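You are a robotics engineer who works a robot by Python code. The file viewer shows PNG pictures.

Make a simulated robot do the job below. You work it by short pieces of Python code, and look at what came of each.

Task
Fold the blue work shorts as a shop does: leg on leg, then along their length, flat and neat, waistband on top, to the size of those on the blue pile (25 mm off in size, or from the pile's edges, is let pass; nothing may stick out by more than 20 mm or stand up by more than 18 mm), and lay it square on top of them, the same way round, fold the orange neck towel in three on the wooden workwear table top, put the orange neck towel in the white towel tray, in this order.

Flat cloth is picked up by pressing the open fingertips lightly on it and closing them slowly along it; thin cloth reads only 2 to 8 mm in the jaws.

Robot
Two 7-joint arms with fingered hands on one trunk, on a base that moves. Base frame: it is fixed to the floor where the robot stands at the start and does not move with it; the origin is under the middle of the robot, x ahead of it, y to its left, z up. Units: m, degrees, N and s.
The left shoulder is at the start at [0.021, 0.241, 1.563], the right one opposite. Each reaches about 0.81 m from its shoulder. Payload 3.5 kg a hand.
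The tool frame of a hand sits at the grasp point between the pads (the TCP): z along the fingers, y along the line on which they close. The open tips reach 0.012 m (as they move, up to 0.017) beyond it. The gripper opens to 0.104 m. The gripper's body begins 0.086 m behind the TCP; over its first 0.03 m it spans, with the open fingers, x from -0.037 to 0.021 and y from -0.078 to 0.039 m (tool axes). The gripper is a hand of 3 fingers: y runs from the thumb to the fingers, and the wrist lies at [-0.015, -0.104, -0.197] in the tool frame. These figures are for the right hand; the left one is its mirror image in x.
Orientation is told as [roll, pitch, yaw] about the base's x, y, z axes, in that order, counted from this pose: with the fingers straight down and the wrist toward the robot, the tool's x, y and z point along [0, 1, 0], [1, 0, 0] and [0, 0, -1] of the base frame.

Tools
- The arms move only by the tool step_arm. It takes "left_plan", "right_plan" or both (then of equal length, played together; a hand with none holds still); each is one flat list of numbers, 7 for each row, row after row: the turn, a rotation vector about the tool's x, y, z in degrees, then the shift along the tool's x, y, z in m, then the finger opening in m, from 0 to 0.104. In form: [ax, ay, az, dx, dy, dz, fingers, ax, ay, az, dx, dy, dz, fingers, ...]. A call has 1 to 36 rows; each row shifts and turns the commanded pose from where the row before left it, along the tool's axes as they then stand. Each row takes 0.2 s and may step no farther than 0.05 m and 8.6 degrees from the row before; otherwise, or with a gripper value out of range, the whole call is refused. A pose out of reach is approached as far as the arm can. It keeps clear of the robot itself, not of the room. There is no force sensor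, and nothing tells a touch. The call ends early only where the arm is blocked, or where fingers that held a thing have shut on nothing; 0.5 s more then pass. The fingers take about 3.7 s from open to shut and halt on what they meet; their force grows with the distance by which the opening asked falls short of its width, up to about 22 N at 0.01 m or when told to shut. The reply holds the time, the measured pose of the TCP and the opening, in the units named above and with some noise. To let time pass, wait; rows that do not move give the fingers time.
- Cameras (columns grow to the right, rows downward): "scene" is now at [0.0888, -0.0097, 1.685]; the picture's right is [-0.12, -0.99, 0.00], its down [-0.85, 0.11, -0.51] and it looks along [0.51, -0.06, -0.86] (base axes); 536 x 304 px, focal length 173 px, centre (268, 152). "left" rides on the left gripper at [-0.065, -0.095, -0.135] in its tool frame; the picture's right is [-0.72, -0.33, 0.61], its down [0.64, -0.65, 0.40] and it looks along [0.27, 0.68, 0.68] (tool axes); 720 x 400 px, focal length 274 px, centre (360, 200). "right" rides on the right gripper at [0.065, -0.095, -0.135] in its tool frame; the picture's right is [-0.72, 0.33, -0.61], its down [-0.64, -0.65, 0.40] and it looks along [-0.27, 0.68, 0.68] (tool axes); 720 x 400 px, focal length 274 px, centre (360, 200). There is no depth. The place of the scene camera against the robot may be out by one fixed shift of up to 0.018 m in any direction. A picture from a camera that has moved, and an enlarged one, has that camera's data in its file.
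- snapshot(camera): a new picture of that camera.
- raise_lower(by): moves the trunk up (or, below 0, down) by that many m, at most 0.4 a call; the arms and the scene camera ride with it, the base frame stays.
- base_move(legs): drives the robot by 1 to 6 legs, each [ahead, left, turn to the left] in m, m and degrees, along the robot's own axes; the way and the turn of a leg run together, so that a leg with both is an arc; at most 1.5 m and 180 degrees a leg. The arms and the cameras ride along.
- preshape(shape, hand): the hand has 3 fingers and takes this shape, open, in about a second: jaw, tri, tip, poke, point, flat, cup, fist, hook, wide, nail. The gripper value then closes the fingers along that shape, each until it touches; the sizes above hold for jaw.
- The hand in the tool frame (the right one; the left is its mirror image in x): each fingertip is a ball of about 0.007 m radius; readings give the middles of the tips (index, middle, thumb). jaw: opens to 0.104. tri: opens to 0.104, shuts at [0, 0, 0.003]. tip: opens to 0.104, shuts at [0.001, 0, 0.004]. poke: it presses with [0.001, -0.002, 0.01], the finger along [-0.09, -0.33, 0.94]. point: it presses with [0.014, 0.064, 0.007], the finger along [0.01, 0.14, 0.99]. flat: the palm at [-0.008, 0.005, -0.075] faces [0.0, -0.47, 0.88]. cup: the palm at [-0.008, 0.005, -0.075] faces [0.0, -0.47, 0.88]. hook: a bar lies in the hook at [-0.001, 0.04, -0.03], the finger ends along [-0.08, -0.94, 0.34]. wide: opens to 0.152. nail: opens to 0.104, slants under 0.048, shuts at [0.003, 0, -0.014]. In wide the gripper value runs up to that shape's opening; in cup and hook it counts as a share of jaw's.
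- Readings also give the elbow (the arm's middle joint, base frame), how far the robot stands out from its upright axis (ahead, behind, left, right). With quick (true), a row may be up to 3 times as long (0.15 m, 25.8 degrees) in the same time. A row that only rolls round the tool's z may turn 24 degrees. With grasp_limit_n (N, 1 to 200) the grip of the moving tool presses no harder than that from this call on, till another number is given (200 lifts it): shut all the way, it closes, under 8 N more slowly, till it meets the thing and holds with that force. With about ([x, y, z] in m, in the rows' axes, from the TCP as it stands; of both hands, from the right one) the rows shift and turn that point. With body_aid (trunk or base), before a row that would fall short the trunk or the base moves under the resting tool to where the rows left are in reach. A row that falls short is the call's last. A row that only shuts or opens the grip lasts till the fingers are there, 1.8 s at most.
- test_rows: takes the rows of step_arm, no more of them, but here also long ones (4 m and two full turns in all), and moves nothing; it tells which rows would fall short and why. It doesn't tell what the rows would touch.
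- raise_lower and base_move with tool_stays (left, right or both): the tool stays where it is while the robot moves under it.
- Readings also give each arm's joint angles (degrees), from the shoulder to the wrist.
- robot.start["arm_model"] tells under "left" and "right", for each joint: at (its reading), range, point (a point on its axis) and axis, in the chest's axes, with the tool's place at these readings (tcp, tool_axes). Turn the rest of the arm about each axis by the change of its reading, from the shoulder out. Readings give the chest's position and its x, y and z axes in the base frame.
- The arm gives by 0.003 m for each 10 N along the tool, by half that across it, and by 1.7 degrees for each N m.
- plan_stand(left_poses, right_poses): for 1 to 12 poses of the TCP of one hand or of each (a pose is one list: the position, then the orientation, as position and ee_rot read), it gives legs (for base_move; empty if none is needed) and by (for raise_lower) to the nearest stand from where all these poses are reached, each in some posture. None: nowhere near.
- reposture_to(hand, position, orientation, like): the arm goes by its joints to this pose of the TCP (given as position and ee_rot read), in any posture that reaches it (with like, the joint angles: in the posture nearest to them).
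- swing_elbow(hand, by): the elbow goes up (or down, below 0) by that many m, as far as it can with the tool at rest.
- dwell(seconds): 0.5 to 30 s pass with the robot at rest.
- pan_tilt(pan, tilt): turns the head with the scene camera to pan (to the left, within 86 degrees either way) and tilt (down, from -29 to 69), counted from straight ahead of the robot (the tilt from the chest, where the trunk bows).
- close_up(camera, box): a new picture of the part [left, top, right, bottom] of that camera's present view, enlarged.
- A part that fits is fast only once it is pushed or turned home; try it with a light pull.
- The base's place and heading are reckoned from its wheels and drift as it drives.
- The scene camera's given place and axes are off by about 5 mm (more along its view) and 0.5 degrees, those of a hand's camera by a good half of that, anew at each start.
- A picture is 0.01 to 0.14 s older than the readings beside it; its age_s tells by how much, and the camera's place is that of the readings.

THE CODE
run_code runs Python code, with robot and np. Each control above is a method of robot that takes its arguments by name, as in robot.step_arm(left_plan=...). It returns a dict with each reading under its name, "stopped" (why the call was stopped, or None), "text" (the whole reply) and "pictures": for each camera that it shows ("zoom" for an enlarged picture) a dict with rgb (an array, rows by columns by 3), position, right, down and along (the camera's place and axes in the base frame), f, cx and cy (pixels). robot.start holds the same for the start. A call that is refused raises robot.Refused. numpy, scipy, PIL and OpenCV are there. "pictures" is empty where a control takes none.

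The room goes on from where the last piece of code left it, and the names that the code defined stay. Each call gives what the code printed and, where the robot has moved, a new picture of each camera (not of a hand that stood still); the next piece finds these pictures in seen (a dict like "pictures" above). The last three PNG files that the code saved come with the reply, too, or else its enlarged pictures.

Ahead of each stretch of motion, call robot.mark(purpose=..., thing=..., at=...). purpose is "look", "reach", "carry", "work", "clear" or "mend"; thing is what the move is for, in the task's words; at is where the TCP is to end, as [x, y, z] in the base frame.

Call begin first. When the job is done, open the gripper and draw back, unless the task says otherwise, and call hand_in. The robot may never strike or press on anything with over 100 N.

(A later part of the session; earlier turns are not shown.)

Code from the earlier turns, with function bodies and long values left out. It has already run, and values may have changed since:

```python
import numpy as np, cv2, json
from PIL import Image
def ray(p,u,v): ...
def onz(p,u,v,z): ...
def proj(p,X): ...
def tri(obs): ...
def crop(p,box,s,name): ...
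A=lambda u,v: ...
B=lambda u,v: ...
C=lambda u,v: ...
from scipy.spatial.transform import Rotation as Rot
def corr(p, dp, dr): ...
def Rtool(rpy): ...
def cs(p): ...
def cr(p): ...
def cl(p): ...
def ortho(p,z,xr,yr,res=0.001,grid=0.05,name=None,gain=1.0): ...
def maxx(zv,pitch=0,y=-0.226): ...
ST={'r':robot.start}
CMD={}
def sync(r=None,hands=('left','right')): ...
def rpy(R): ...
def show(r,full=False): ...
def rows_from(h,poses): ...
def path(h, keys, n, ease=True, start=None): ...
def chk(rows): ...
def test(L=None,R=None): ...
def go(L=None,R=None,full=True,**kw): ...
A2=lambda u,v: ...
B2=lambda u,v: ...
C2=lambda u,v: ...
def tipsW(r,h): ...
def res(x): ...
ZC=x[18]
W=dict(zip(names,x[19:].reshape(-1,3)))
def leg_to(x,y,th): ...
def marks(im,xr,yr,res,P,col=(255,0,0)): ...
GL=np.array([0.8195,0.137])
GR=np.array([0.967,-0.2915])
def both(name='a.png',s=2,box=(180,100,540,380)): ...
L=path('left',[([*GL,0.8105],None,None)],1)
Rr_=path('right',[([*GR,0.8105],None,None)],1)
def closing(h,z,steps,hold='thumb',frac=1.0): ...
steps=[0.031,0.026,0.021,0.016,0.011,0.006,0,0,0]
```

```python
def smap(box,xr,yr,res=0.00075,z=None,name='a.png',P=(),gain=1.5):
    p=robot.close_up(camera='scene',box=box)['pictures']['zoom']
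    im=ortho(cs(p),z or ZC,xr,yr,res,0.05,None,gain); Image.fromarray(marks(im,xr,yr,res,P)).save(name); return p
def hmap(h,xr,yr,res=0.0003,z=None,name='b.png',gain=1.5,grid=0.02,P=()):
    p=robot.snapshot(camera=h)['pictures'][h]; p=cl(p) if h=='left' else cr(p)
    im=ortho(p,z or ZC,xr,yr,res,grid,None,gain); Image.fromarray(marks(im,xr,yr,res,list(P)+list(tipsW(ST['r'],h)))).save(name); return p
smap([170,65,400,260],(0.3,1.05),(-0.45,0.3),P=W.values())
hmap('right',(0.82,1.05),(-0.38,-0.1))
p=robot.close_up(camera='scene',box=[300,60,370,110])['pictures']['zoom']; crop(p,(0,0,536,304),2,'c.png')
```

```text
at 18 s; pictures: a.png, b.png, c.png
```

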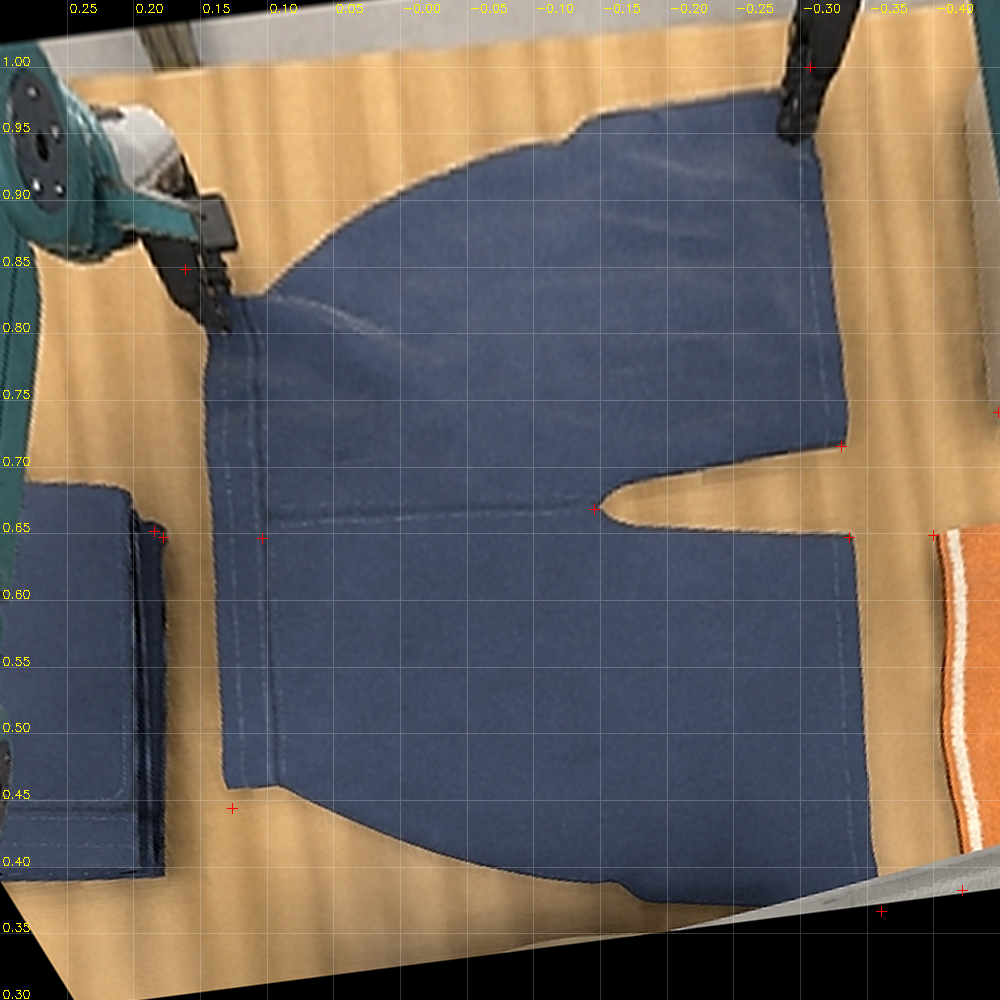

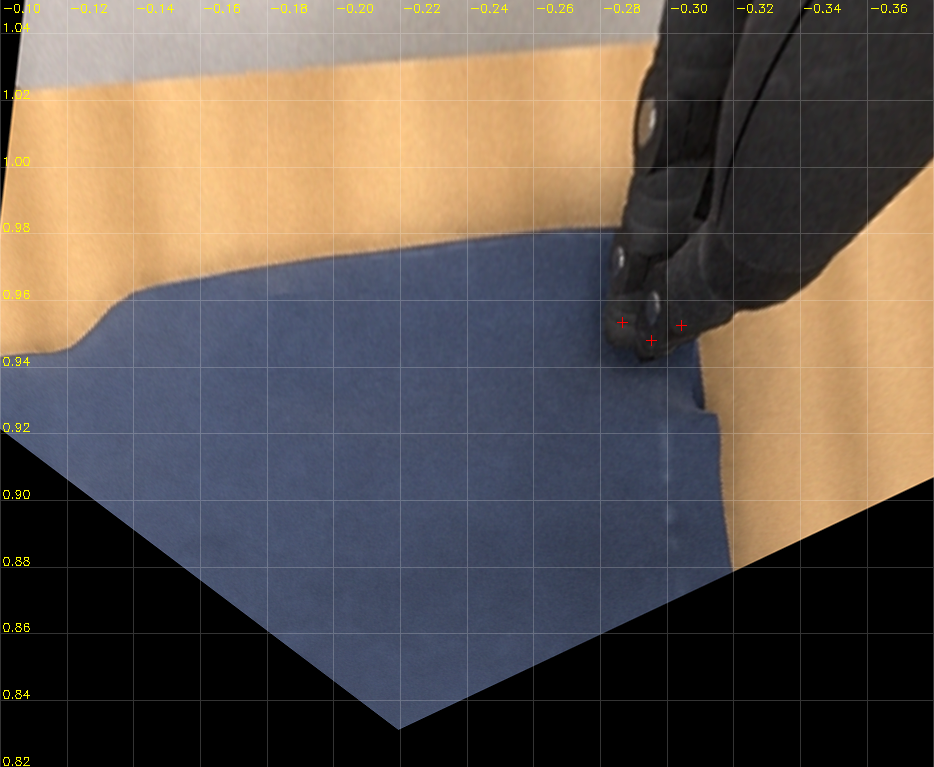

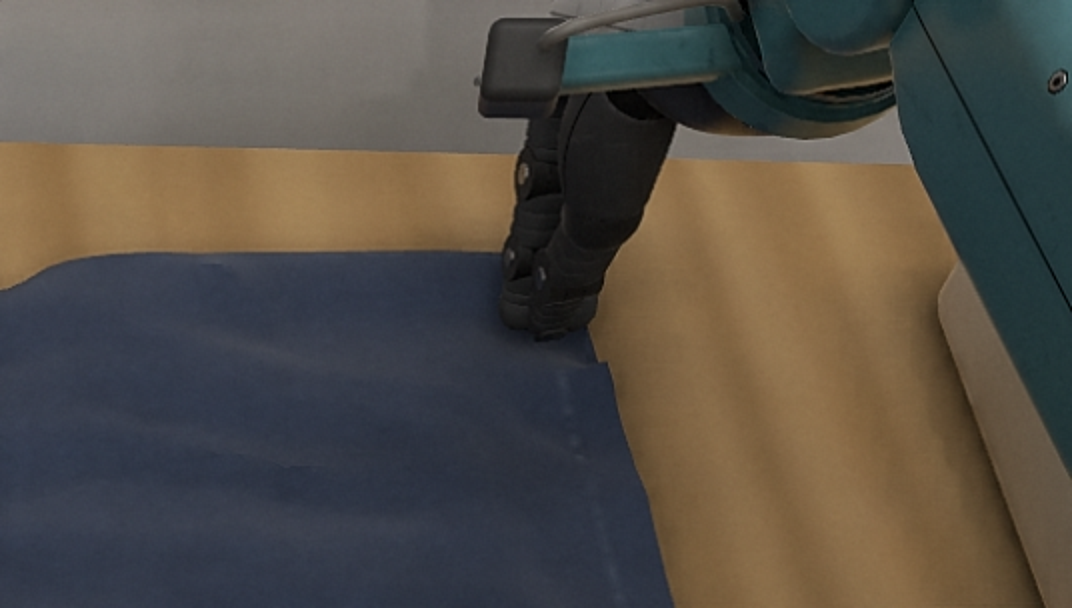

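```python
robot.mark(purpose='mend',thing='blue work shorts',at=[0.962,-0.286,0.812])
P=CMD['right'][0]
Rr_=[(P+[0,0,0.008],CMD['right'][1],0.0),(P+[0.002,0.001,0.015],CMD['right'][1],0.036)]
Rr_+=path('right',[([0.9615,-0.286,0.828],[0,-1.5,3],0.036)],4,start=(Rr_[-1]))
Rr_+=path('right',[([0.9615,-0.286,0.8122],None,None)],3,start=(Rr_[-1]))
r=go(None,Rr_); both(s=3,box=(250,150,470,350)); hmap('right',(0.82,1.05),(-0.38,-0.1));
```

```text
t 20.0 stopped None
  left [0.8037, 0.1348, 0.8142] [-0.3, -0.1, 4.5] open 0.0097 elbow [0.429, 0.211, 0.977] q [57.9, 8.7, -40.4, 66.7, 20.9, -67.4, 23.7]
     tips [[-0.0053, 0.0139, 0.004], [0.0107, 0.0112, 0.003], [-0.0027, 0.0001, -0.0011]] cmd [0.8035 0.1358 0.8122]
  right [0.9614, -0.286, 0.8141] [0.0, -1.4, 3.1] open 0.035 elbow [0.582, -0.374, 0.998] q [59.6, 20.7, -20.3, 51.3, 19.1, -60.1, 15.7]
     tips [[0.0067, 0.0251, 0.0039], [-0.0111, 0.0242, 0.0043], [0.0002, -0.0259, 0.0024]] cmd [ 0.9615 -0.286   0.8122]
  base [0.1931, -0.1312, 14.9] out [0.76, 0.24, 0.34, 0.4] chest [0.247, -0.1143, 1.1636] [0.9534, 0.2537, -0.1635] travel [-0.257, 0.497]
at 20 s; pictures: scene, right, a.png, b.png
```

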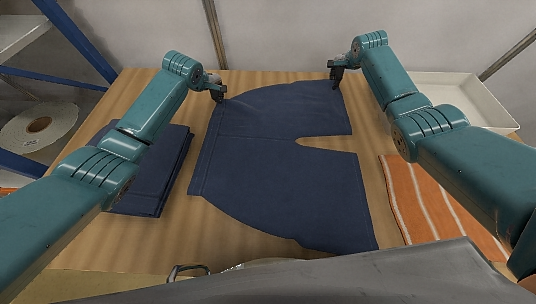

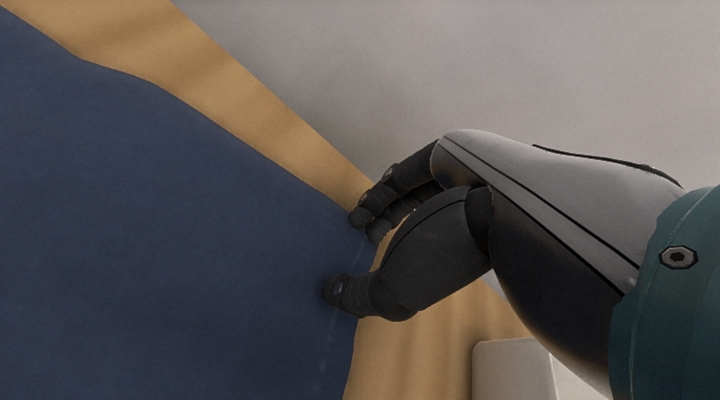

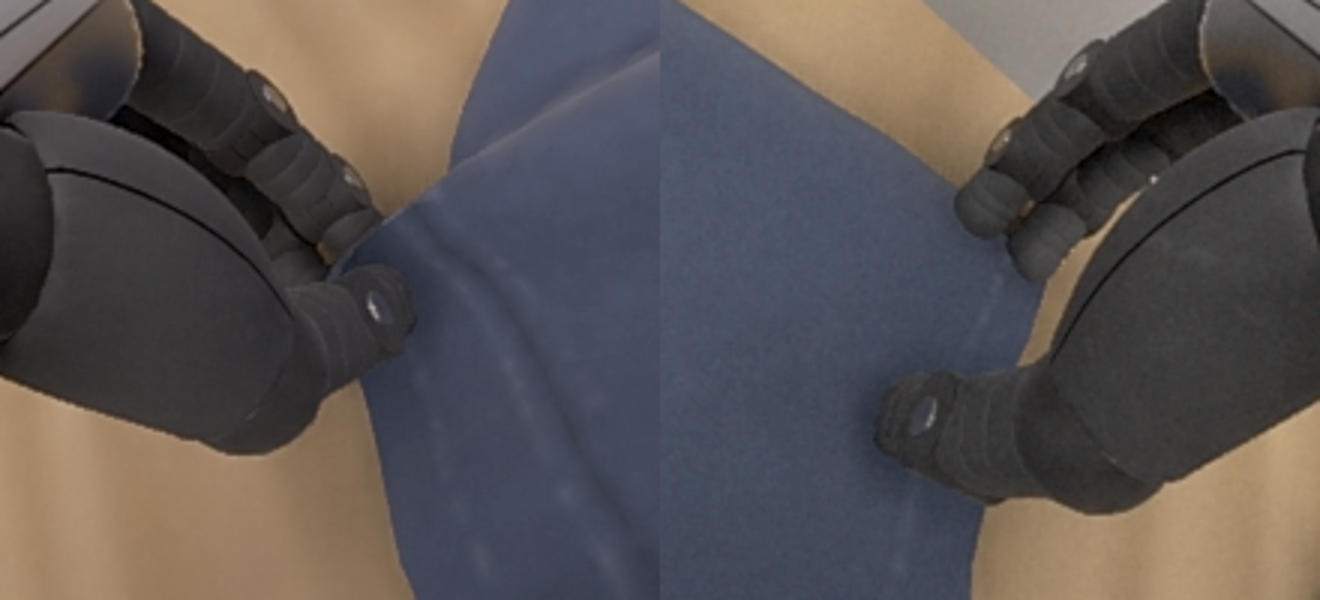

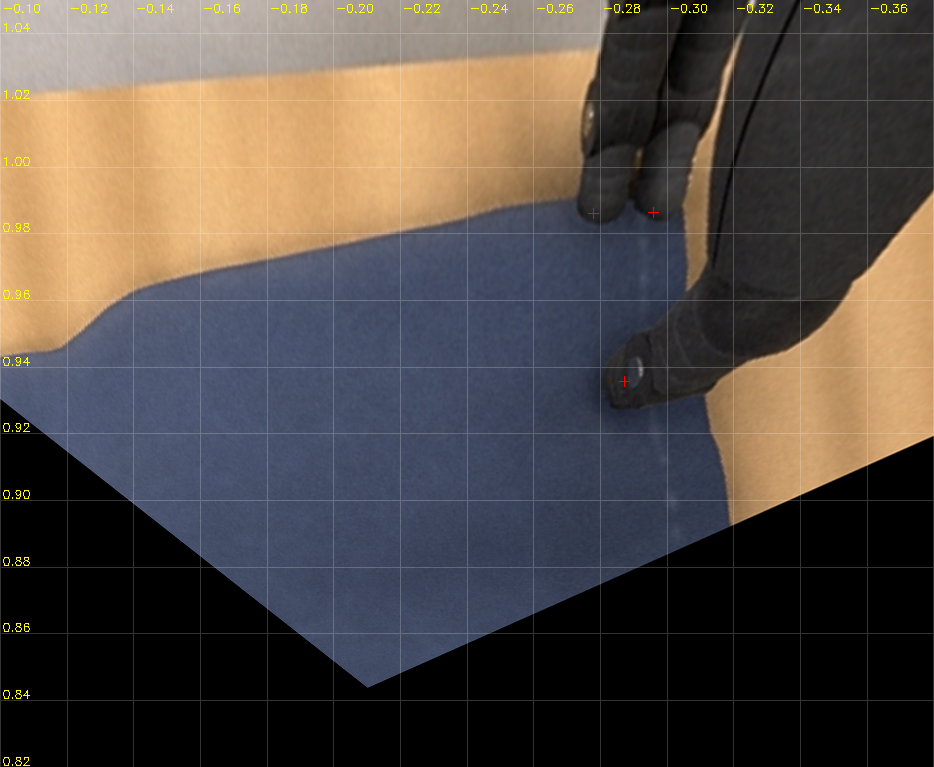

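```python
P,R,o0=CMD['right']; n=np.array([np.cos(np.radians(3)),np.sin(np.radians(3)),0])
Rr_=[(np.r_[(P+n*(o-o0)/2)[:2],0.8135],Rtool([0,-3,3]),o) for o in (0.042,0.048,0.054,0.058)]
Rr_+=[(np.r_[Rr_[-1][0][:2],0.812],Rtool([0,-1,3]),0.058)]
r=go(None,Rr_); both(s=3,box=(250,150,470,350)); hmap('right',(0.82,1.05),(-0.38,-0.1));
```

```text
t 21.4 stopped None
  left [0.8036, 0.1347, 0.8142] [-0.2, -0.1, 4.5] open 0.0097 elbow [0.429, 0.211, 0.977] q [57.9, 8.7, -40.4, 66.7, 20.9, -67.4, 23.7]
     tips [[-0.0053, 0.0139, 0.004], [0.0107, 0.0112, 0.003], [-0.0027, 0.0001, -0.0011]] cmd [0.8035 0.1358 0.8122]
  right [0.9722, -0.2855, 0.8134] [0.0, -0.9, 3.1] open 0.061 elbow [0.592, -0.364, 1.013] q [63.5, 19.1, -20.5, 43.7, 19.5, -57.3, 13.5]
     tips [[0.0055, 0.0361, 0.0036], [-0.0106, 0.0359, 0.0038], [-0.0002, -0.0412, 0.0033]] cmd [ 0.9725 -0.2854  0.812 ]
  base [0.1931, -0.1312, 14.9] out [0.78, 0.24, 0.34, 0.4] chest [0.2469, -0.1144, 1.1636] [0.9534, 0.2538, -0.1634] travel [-0.257, 0.497]
at 21 s; pictures: scene, right, a.png, b.png
```

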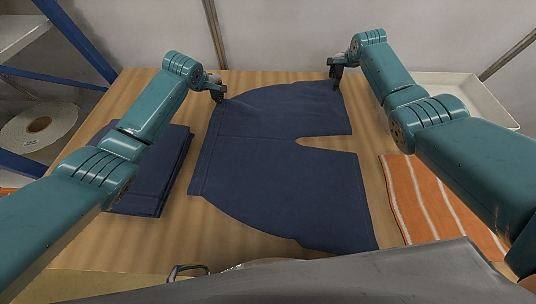

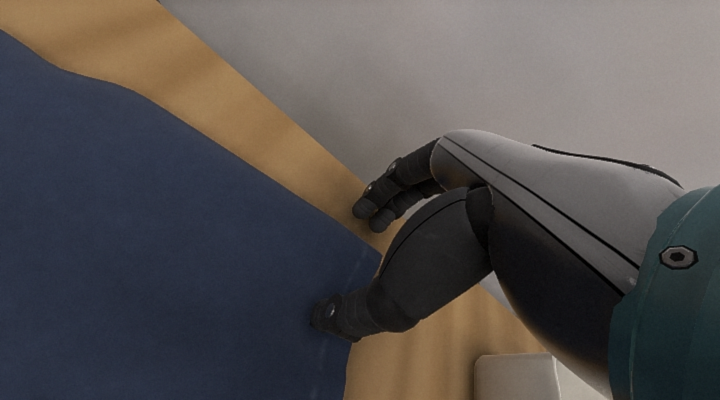

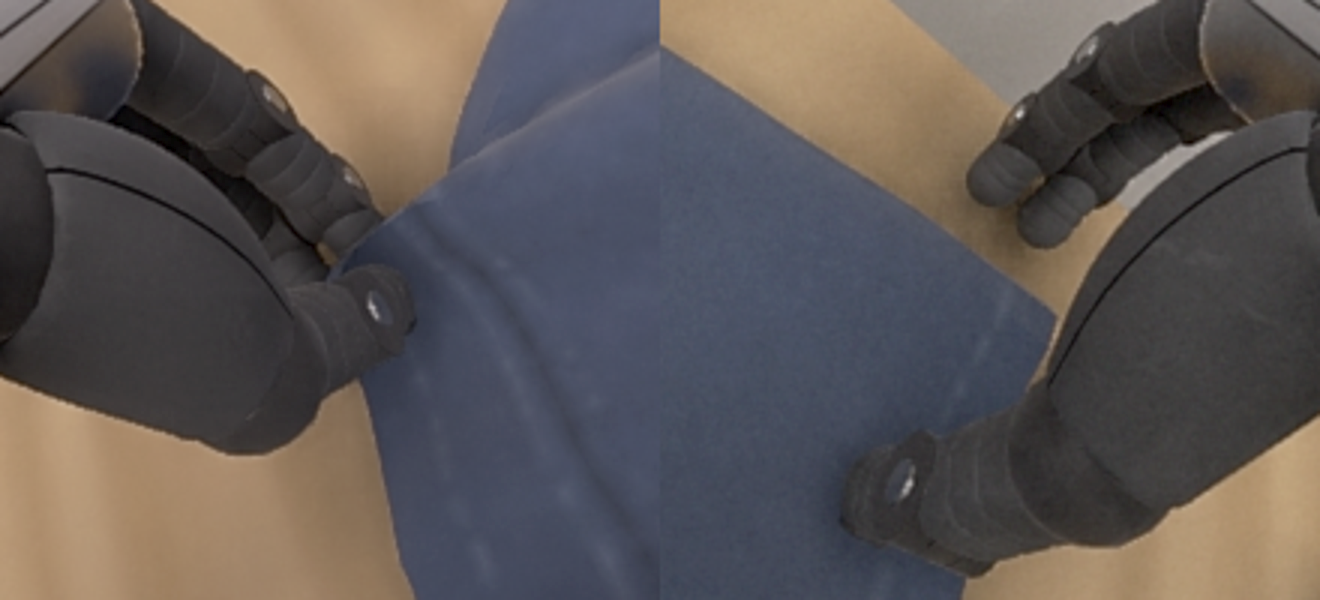

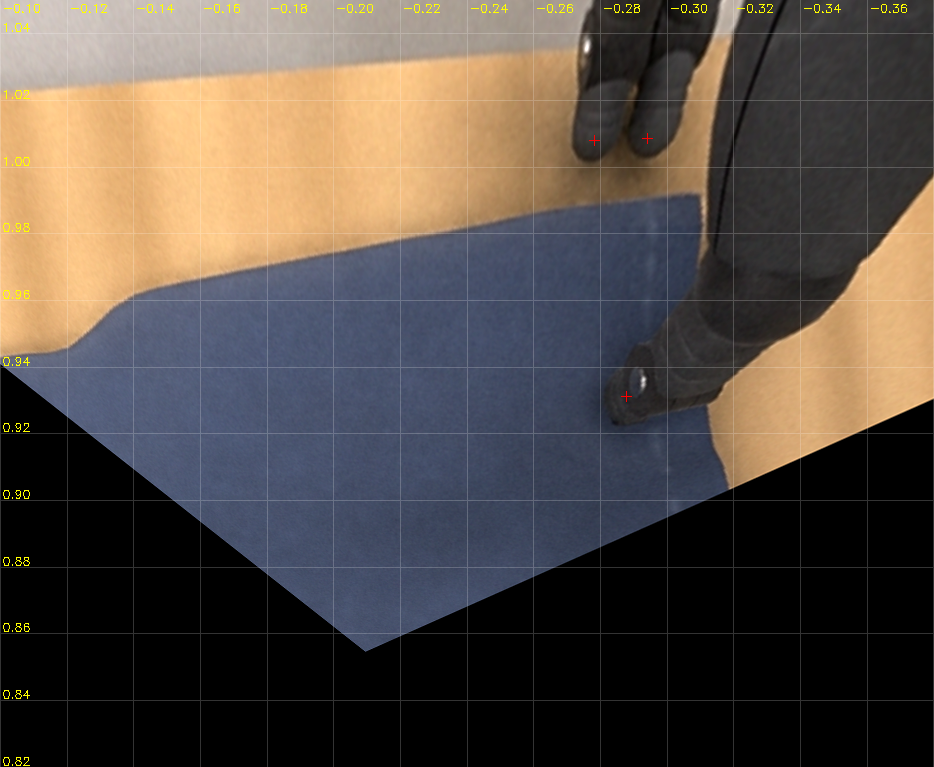

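```python
CMD['right'][1]=CMD['right'][1]
P=CMD['right'][0].copy()
os_=[0.053,0.048,0.043,0.038,0.033,0.028,0.023,0.018,0.013,0.008,0,0,0]
Rr_=[(np.r_[(P-n*0.75*(0.058-max(o,0.004))/2)[:2],0.812],Rtool([0,0,3]),o) for o in os_]
r=go(None,Rr_); both(s=3,box=(250,150,470,350)); hmap('right',(0.82,1.05),(-0.38,-0.1));
```

```text
t 24.5 stopped None
  left [0.8035, 0.1349, 0.8142] [-0.3, -0.1, 4.5] open 0.0097 elbow [0.429, 0.211, 0.977] q [57.9, 8.7, -40.4, 66.7, 20.9, -67.4, 23.7]
     tips [[-0.0053, 0.0139, 0.004], [0.0107, 0.0112, 0.003], [-0.0027, 0.0001, -0.0011]] cmd [0.8035 0.1358 0.8122]
  right [0.9523, -0.2864, 0.8145] [0.0, -0.1, 3.1] open 0.007 elbow [0.579, -0.378, 0.994] q [58.4, 21.2, -19.9, 54.1, 19.4, -62.8, 16.1]
     tips [[0.0023, 0.0097, 0.0034], [-0.011, 0.0084, 0.0016], [-0.0004, -0.0038, -0.0003]] cmd [ 0.9523 -0.2865  0.812 ]
  base [0.1931, -0.1312, 14.9] out [0.74, 0.24, 0.34, 0.41] chest [0.2468, -0.1142, 1.1636] [0.9534, 0.2538, -0.1633] travel [-0.257, 0.497]
at 25 s; pictures: scene, right, a.png, b.png
```

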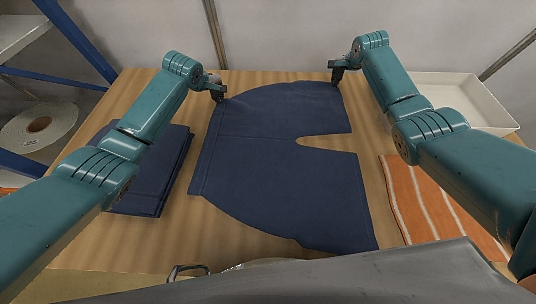

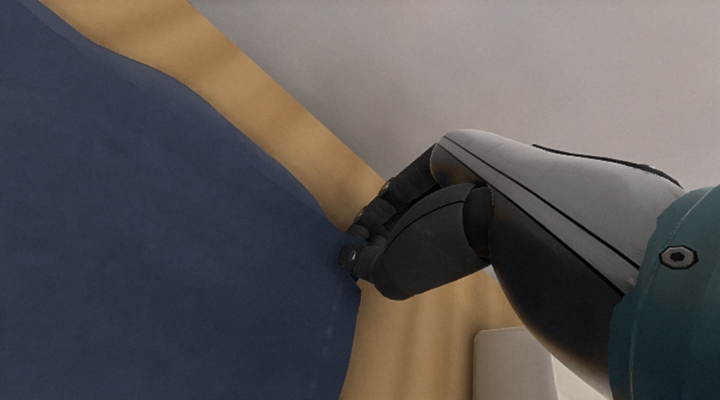

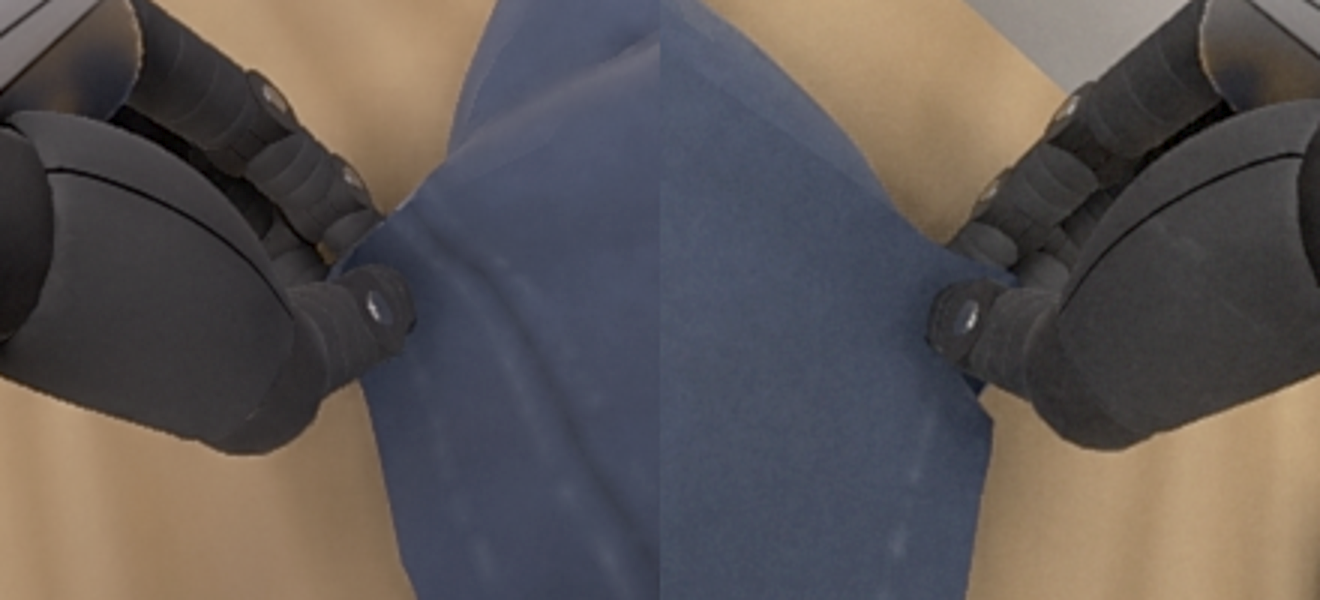

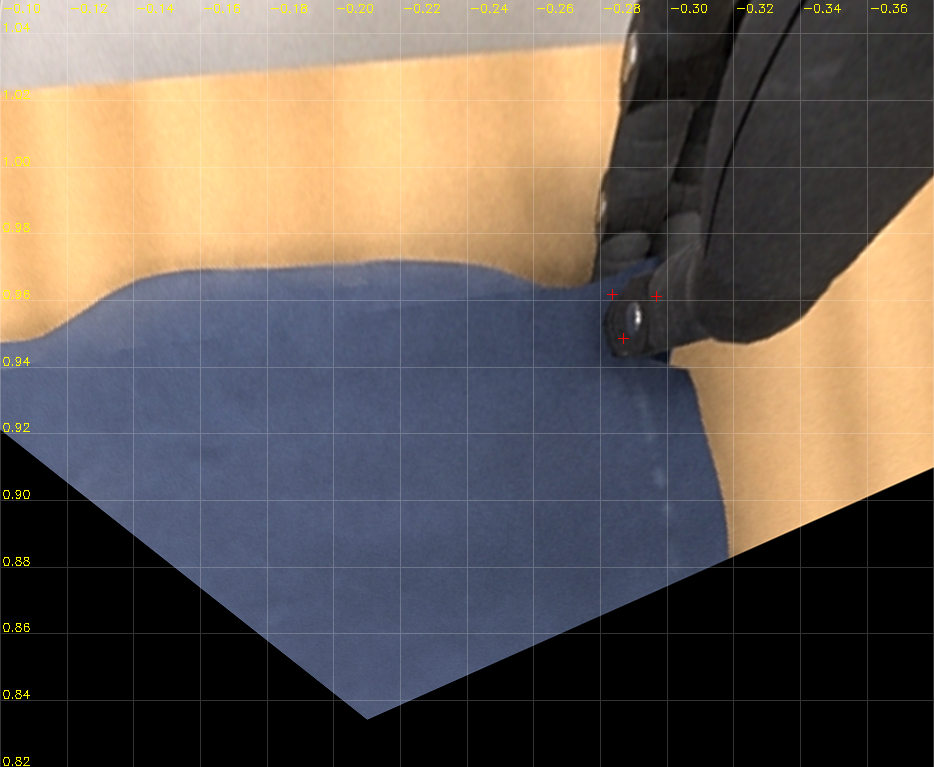

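```python
p=smap([170,65,400,260],(0.3,1.05),(-0.45,0.3),P=W.values())
am=robot.start['arm_model']
def fk(h,q):
    m=am[h]; T=np.eye(4); pts_=[]
    for i in range(7):
        ax=np.array(m['axis'][i]);ax/=np.linalg.norm(ax);pt=np.array(m['point'][i])
        pts_.append(T[:3,:3]@pt+T[:3,3])
        Ti=np.eye(4);Ti[:3,:3]=Rot.from_rotvec(ax*np.radians(q[i]-m['at'][i])).as_matrix();Ti[:3,3]=pt-Ti[:3,:3]@pt
        T=T@Ti
    return T[:3,:3]@np.array(m['tcp'])+T[:3,3],T[:3,:3]@np.array(m['tool_axes']).T,np.array(pts_)
r=ST['r']; Rc=np.array(r['chest axes']).T; Pc=np.array(r['chest position'])
for h in ('left','right'):
    t,Rm,pp=fk(h,r[h+'_joint angles']); print(h,(Pc+Rc@t).round(4),rpy(Rc@Rm).round(1),(Pc+Rc@pp[3]).round(3))
```

```text
left [0.8037 0.1346 0.8145] [-0.2 -0.1  4.4] [0.429 0.211 0.977]
right [ 0.9522 -0.2867  0.814 ] [ 0.1 -0.1  3.1] [ 0.578 -0.378  0.994]
at 25 s; pictures: a.png
```

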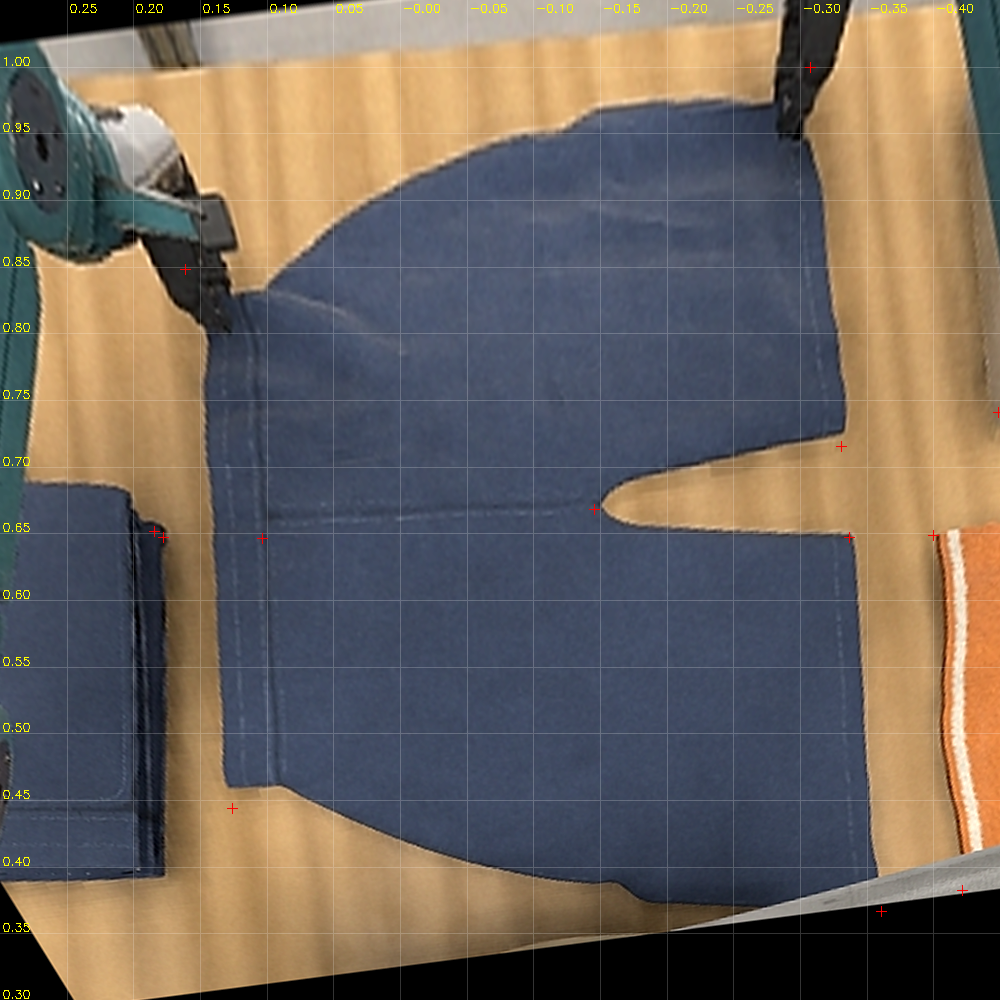

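```python
ZT=0.8025
ang=np.radians(2.5); nn=np.array([np.cos(ang),np.sin(ang),0]); up=np.array([0,0,1.])
CL=np.array([0.659,0.124,0.815]); CR=np.array([0.678,-0.311,0.815]); rl,rr=0.188,0.300
def arc(C,r,a,b): return C+nn*r*a+up*r*b
Lk=[(arc(CL,rl,0.76,0.17)+[0,0.004,0],[0,-3,4],0),(arc(CL,rl,0.58,0.52),[0,-9,3.5],0),(arc(CL,rl,0.33,0.78),[0,-15,3],0)]
Rk=[(arc(CR,rr,0.87,0.17)+[0,0.010,0],[0,-3,3],0),(arc(CR,rr,0.62,0.54)+[0,0.003,0],[0,-9,3],0),(arc(CR,rr,0.33,0.80),[0,-15,3],0)]
tk=[0.18,0.45,0.37]
L=path('left',[k+(t,) for k,t in zip(Lk,tk)],12); Rr_=path('right',[k+(t,) for k,t in zip(Rk,tk)],12)
test(L,Rr_)
```

```text
L (12, np.float64(1.63), np.float64(0.0184))
R (12, np.float64(1.62), np.float64(0.033))
every row is in reach
left fingertips at the last pose, as now bent (base frame): [[0.736, 0.122, 0.962], [0.732, 0.138, 0.962], [0.721, 0.124, 0.963]]
right fingertips at the last pose, as now bent (base frame): [[0.787, -0.304, 1.054], [0.785, -0.317, 1.055], [0.772, -0.307, 1.054]]
at 25 s; pictures: scene
```

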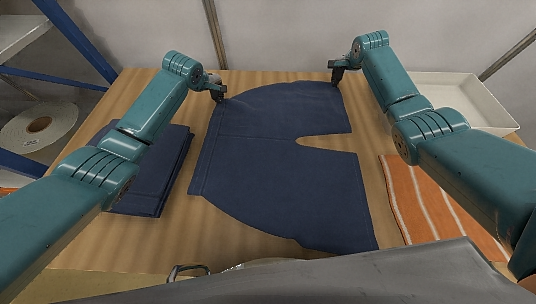

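```python
robot.mark(purpose='work',thing='blue work shorts',at=[0.385,-0.325,0.83])
r=go(L,Rr_); both(s=2)
```

```text
t 27.6 stopped None
  left [0.7211, 0.126, 0.9617] [0.0, -14.8, 2.8] open 0.0056 elbow [0.384, 0.268, 0.964] q [51.8, 21.3, -36.1, 113.7, 18.7, -87.4, 33.1]
     tips [[-0.0063, 0.0138, 0.0054], [0.0108, 0.0056, 0.0015], [-0.0041, 0.0004, 0.0006]] cmd [0.721  0.1267 0.9616]
  right [0.7767, -0.3069, 1.0546] [-0.2, -15.3, 3.1] open 0.0034 elbow [0.542, -0.478, 0.995] q [48.6, 39.0, -8.1, 129.1, 27.9, -108.7, 34.5]
     tips [[0.0058, 0.0086, 0.0033], [-0.0105, 0.005, 0.0022], [0.0008, -0.003, 0.0008]] cmd [ 0.7769 -0.3067  1.055 ]
  base [0.1931, -0.1312, 14.9] out [0.62, 0.24, 0.4, 0.5] chest [0.2476, -0.1141, 1.1638] [0.9533, 0.2538, -0.1639] travel [-0.257, 0.497]
at 29 s; pictures: scene, right, left, a.png
```

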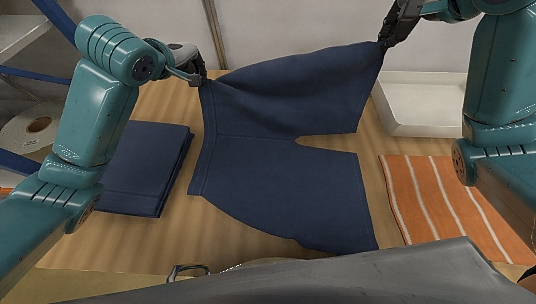

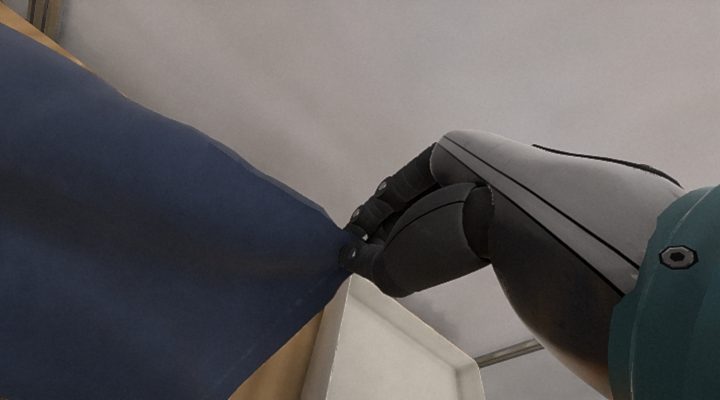

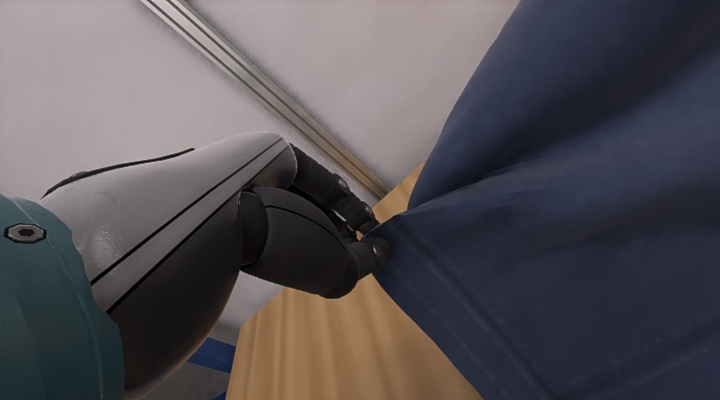

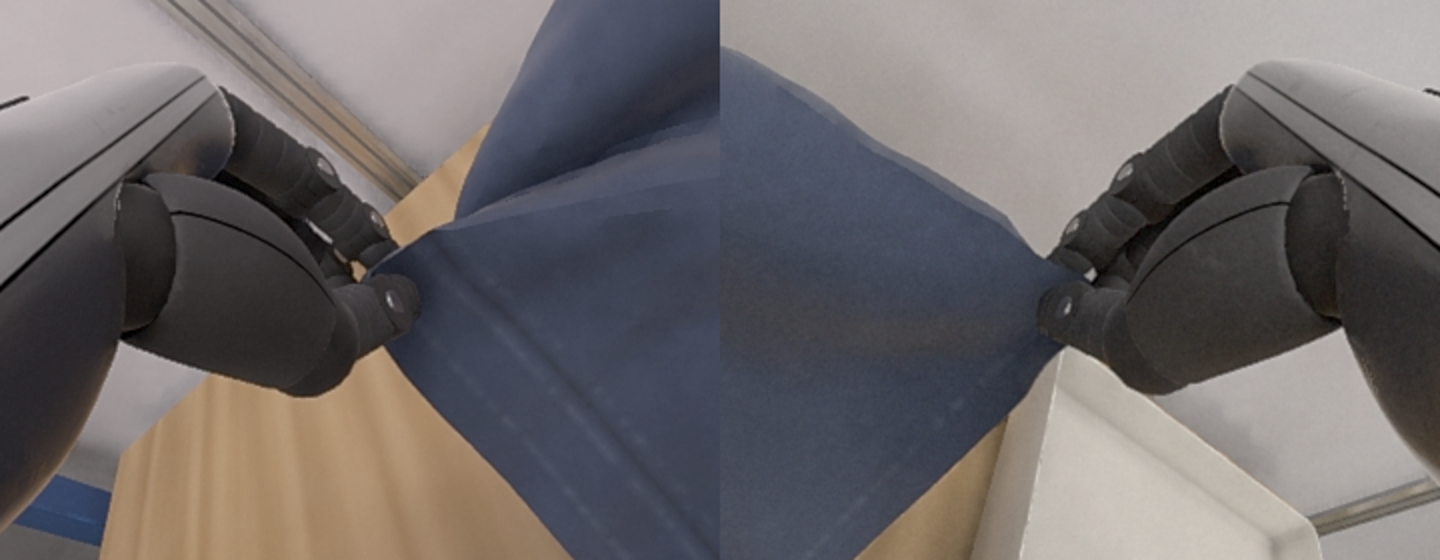

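```python
lg=leg_to(-0.025,-0.09,6); print(lg)
r=robot.base_move(legs=[lg],tool_stays='both'); show(r,True); 
p=robot.close_up(camera='scene',box=[150,20,400,190])['pictures']['zoom']; crop(p,(0,0,536,304),2,'b.png')
smap([150,20,400,190],(0.3,0.8),(-0.45,0.3),P=W.values());
```

```text
[-0.20721801596127928, 0.08015561202703646, -8.9]
t 33.8 stopped None
  left [0.7147, 0.1268, 0.962] [0.1, -15.1, 2.7] open 0.0056 elbow [0.3, 0.204, 1.056] q [74.8, 6.0, -34.9, 53.0, 16.8, -60.4, 23.1]
     tips [[-0.0063, 0.0138, 0.0054], [0.0108, 0.0056, 0.0015], [-0.0041, 0.0004, 0.0006]] cmd [0.721  0.1267 0.9616]
  right [0.7701, -0.3063, 1.055] [0.1, -15.1, 2.8] open 0.0034 elbow [0.364, -0.366, 1.109] q [84.0, 17.2, -23.3, 48.4, 23.4, -66.5, 8.6]
     tips [[0.0058, 0.0086, 0.0033], [-0.0105, 0.005, 0.0022], [0.0008, -0.003, 0.0008]] cmd [ 0.7769 -0.3067  1.055 ]
  base [-0.0326, -0.0879, 5.8] out [0.82, 0.24, 0.33, 0.38] chest [0.0244, -0.0818, 1.1639] [0.9811, 0.1032, -0.1636] travel [-0.258, 0.496]
at 35 s; pictures: scene, right, left, b.png, a.png
```

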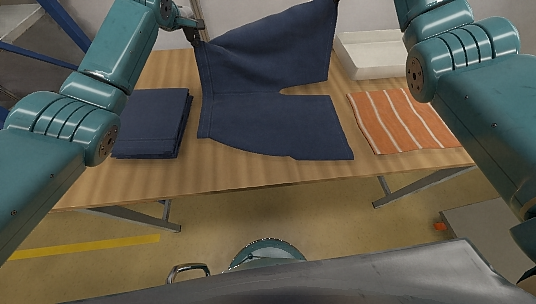

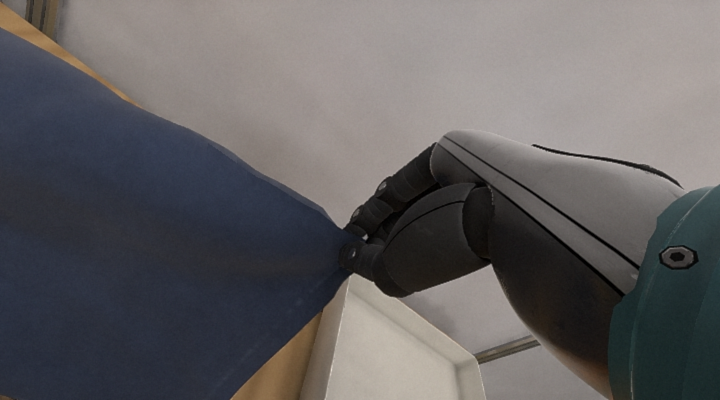

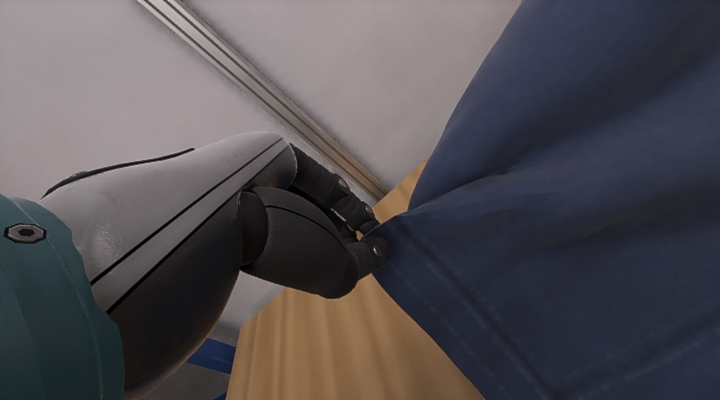

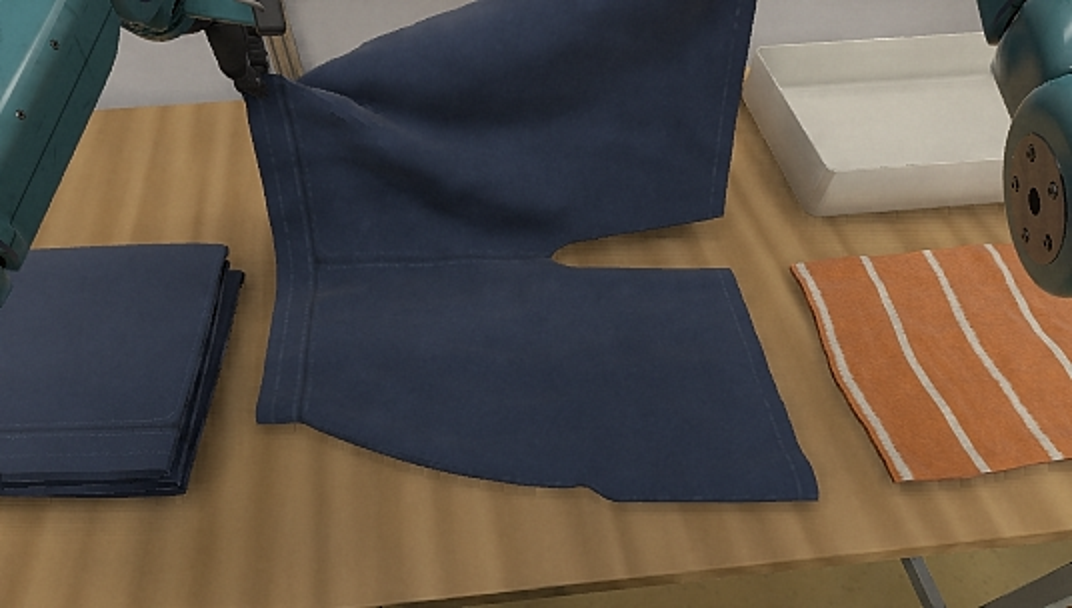

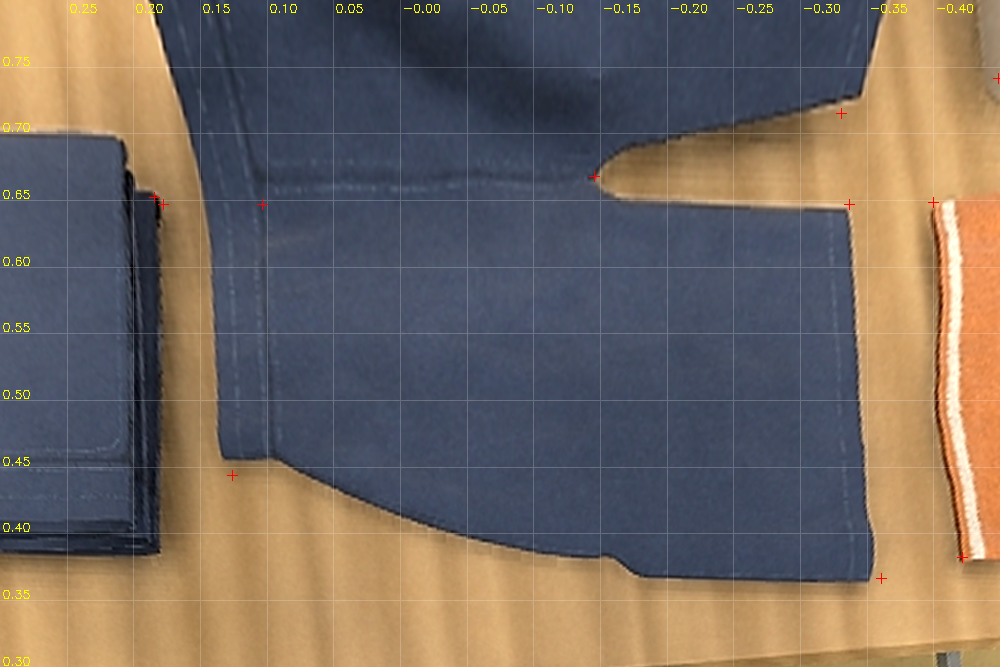

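```python
sync(r)
CL=np.array([0.657,0.125,0.815]); CR=np.array([0.675,-0.308,0.815])
Lk=[(arc(CL,rl,0.0,0.93),[0,-21,2.5],0,0.2),(arc(CL,rl,-0.35,0.82),[0,-27,2.5],0,0.2),(arc(CL,rl,-0.64,0.57),[0,-32,2.5],0,0.22),(arc(CL,rl,-0.87,0.30),[0,-36,2.5],0,0.22)]
Rk=[(arc(CR,rr,0.0,0.98),[0,-21,2.5],0,0.2),(arc(CR,rr,-0.35,0.86),[0,-27,2.5],0,0.2),(arc(CR,rr,-0.64,0.58),[0,-32,2.5],0,0.22),(arc(CR,rr,-0.89,0.24),[0,-36,2.5],0,0.22)]
L=path('left',Lk,20); Rr_=path('right',Rk,20)
test(L,Rr_)
```

```text
L (20, np.float64(1.62), np.float64(0.0195))
R (20, np.float64(1.62), np.float64(0.0314))
right hand would fall short: row 14, 15, 16, 17, 18, 19, 20 (row 14: joint 4 at its end (1 is at the shoulder); short by 0.015 m and 1.0 degrees; the last pose is in reach with the trunk moved by 0.05 m; with body_aid the robot looks for a place from which the rows are in reach)
left fingertips at the last pose, as now bent (base frame): [[0.508, 0.113, 0.876], [0.5, 0.13, 0.874], [0.494, 0.114, 0.871]]
right fingertips at the last pose, as now bent (base frame): [[0.418, -0.313, 0.889], [0.414, -0.33, 0.888], [0.407, -0.319, 0.884]]
at 35 s; pictures: scene
```

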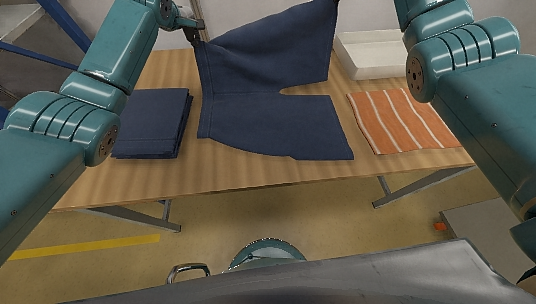

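```python
for ps in ([-16,-18,-22,-30],[-15,-15,-15,-24],[-10,-8,-8,-15]):
    Rk2=[(k[0],[0,p_,2.5],0,k[3]) for k,p_ in zip(Rk,ps)]
    Rr_=path('right',Rk2,20); print(ps); test(None,Rr_)
```

```text
[-16, -18, -22, -30]
R (20, np.float64(1.69), np.float64(0.0314))
right hand would fall short: row 15, 16, 17, 18, 19, 20 (row 15: joint 4 at its end (1 is at the shoulder); short by 0.015 m and 1.0 degrees; the last pose is in reach with the trunk moved by 0.05 m; with body_aid the robot looks for a place from which the rows are in reach)
right fingertips at the last pose, as now bent (base frame): [[0.418, -0.313, 0.888], [0.414, -0.33, 0.888], [0.406, -0.319, 0.885]]
[-15, -15, -15, -24]
R (20, np.float64(1.9), np.float64(0.0314))
right hand would fall short: row 16, 17, 18, 19, 20 (row 16: joint 4 at its end (1 is at the shoulder); short by 0.016 m and 1.0 degrees; the last pose is in reach with the trunk moved by 0.05 m; with body_aid the robot looks for a place from which the rows are in reach)
right fingertips at the last pose, as now bent (base frame): [[0.418, -0.313, 0.887], [0.414, -0.33, 0.887], [0.406, -0.319, 0.885]]
[-10, -8, -8, -15]
R (20, np.float64(1.48), np.float64(0.0314))
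right hand would fall short: row 17, 18, 19, 20 (row 17: joint 4 at its end (1 is at the shoulder); short by 0.006 m and 0.0 degrees; the last pose is in reach with the trunk moved by 0.05 m; with body_aid the robot looks for a place from which the rows are in reach)
right fingertips at the last pose, as now bent (base frame): [[0.418, -0.313, 0.885], [0.414, -0.33, 0.886], [0.406, -0.319, 0.885]]
at 35 s; pictures: scene
```

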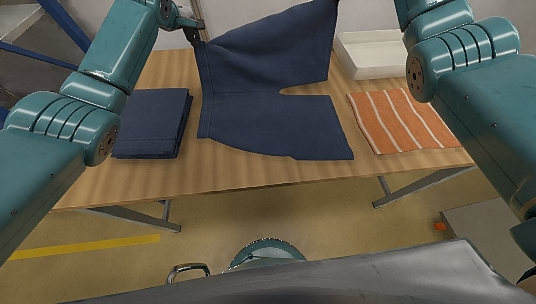

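```python
L=path('left',[Lk[0],(arc(CL,rl,-0.2,0.88),[0,-24,2.5],0,0.12)],7); Rr_=path('right',[Rk[0],(arc(CR,rr,-0.2,0.93),[0,-24,2.5],0,0.12)],7)
r=go(L,Rr_)
r=robot.raise_lower(by=0.14,tool_stays='both'); show(r,True); sync(r)
Lk=[(arc(CL,rl,-0.45,0.75),[0,-28,2.5],0,0.15),(arc(CL,rl,-0.66,0.55),[0,-32,2.5],0,0.15),(arc(CL,rl,-0.87,0.30),[0,-36,2.5],0,0.2)]
Rk=[(arc(CR,rr,-0.45,0.77),[0,-28,2.5],0,0.15),(arc(CR,rr,-0.66,0.55),[0,-32,2.5],0,0.15),(arc(CR,rr,-0.89,0.24),[0,-36,2.5],0,0.2)]
L=path('left',Lk,13); Rr_=path('right',Rk,13); test(L,Rr_)
p=robot.close_up(camera='scene',box=[130,10,410,190])['pictures']['zoom']; crop(p,(0,0,536,304),2,'b.png')
```

```text
t 36.7 stopped None
  left [0.6194, 0.1233, 0.9804] [0.1, -23.9, 2.5] open 0.0055 elbow [0.239, 0.26, 0.978] q [56.2, 17.7, -33.8, 97.0, 9.0, -73.7, 33.1]
     tips [[-0.0063, 0.0138, 0.0054], [0.0108, 0.0056, 0.0015], [-0.0041, 0.0004, 0.0006]] cmd [0.6194 0.1234 0.9804]
  right [0.6146, -0.3104, 1.0936] [0.2, -24.1, 2.5] open 0.0034 elbow [0.302, -0.445, 1.014] q [59.5, 31.2, -14.8, 110.8, 23.6, -91.4, 24.6]
     tips [[0.0058, 0.0086, 0.0033], [-0.0105, 0.005, 0.0022], [0.0008, -0.003, 0.0008]] cmd [ 0.6151 -0.3106  1.094 ]
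  base [-0.0327, -0.0879, 5.8] out [0.71, 0.24, 0.39, 0.46] chest [0.0245, -0.0816, 1.1638] [0.9811, 0.1032, -0.1638] travel [-0.258, 0.496]
t 39.7 stopped None
  left [0.6194, 0.1233, 0.9797] [0.0, -23.8, 2.5] open 0.0055 elbow [0.186, 0.236, 1.09] q [44.3, 14.7, -38.6, 74.8, 0.8, -48.2, 38.6]
     tips [[-0.0063, 0.0138, 0.0054], [0.0108, 0.0056, 0.0015], [-0.0041, 0.0004, 0.0006]] cmd [0.6194 0.1234 0.9804]
  right [0.6149, -0.3102, 1.0929] [0.0, -24.1, 2.6] open 0.0034 elbow [0.221, -0.447, 1.098] q [38.4, 30.2, -18.7, 101.4, 15.1, -67.7, 26.7]
     tips [[0.0058, 0.0086, 0.0033], [-0.0105, 0.005, 0.0022], [0.0008, -0.003, 0.0008]] cmd [ 0.6151 -0.3106  1.094 ]
  base [-0.0327, -0.0879, 5.8] out [0.71, 0.24, 0.37, 0.46] chest [-0.0113, -0.0854, 1.3017] [0.9925, 0.1044, -0.0637] travel [-0.398, 0.356]
L (13, np.float64(1.35), np.float64(0.0187))
R (13, np.float64(1.35), np.float64(0.0311))
every row is in reach
left fingertips at the last pose, as now bent (base frame): [[0.509, 0.113, 0.876], [0.5, 0.129, 0.874], [0.494, 0.114, 0.872]]
right fingertips at the last pose, as now bent (base frame): [[0.418, -0.313, 0.89], [0.414, -0.331, 0.889], [0.406, -0.319, 0.886]]
at 40 s; pictures: scene, right, left, b.png
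```

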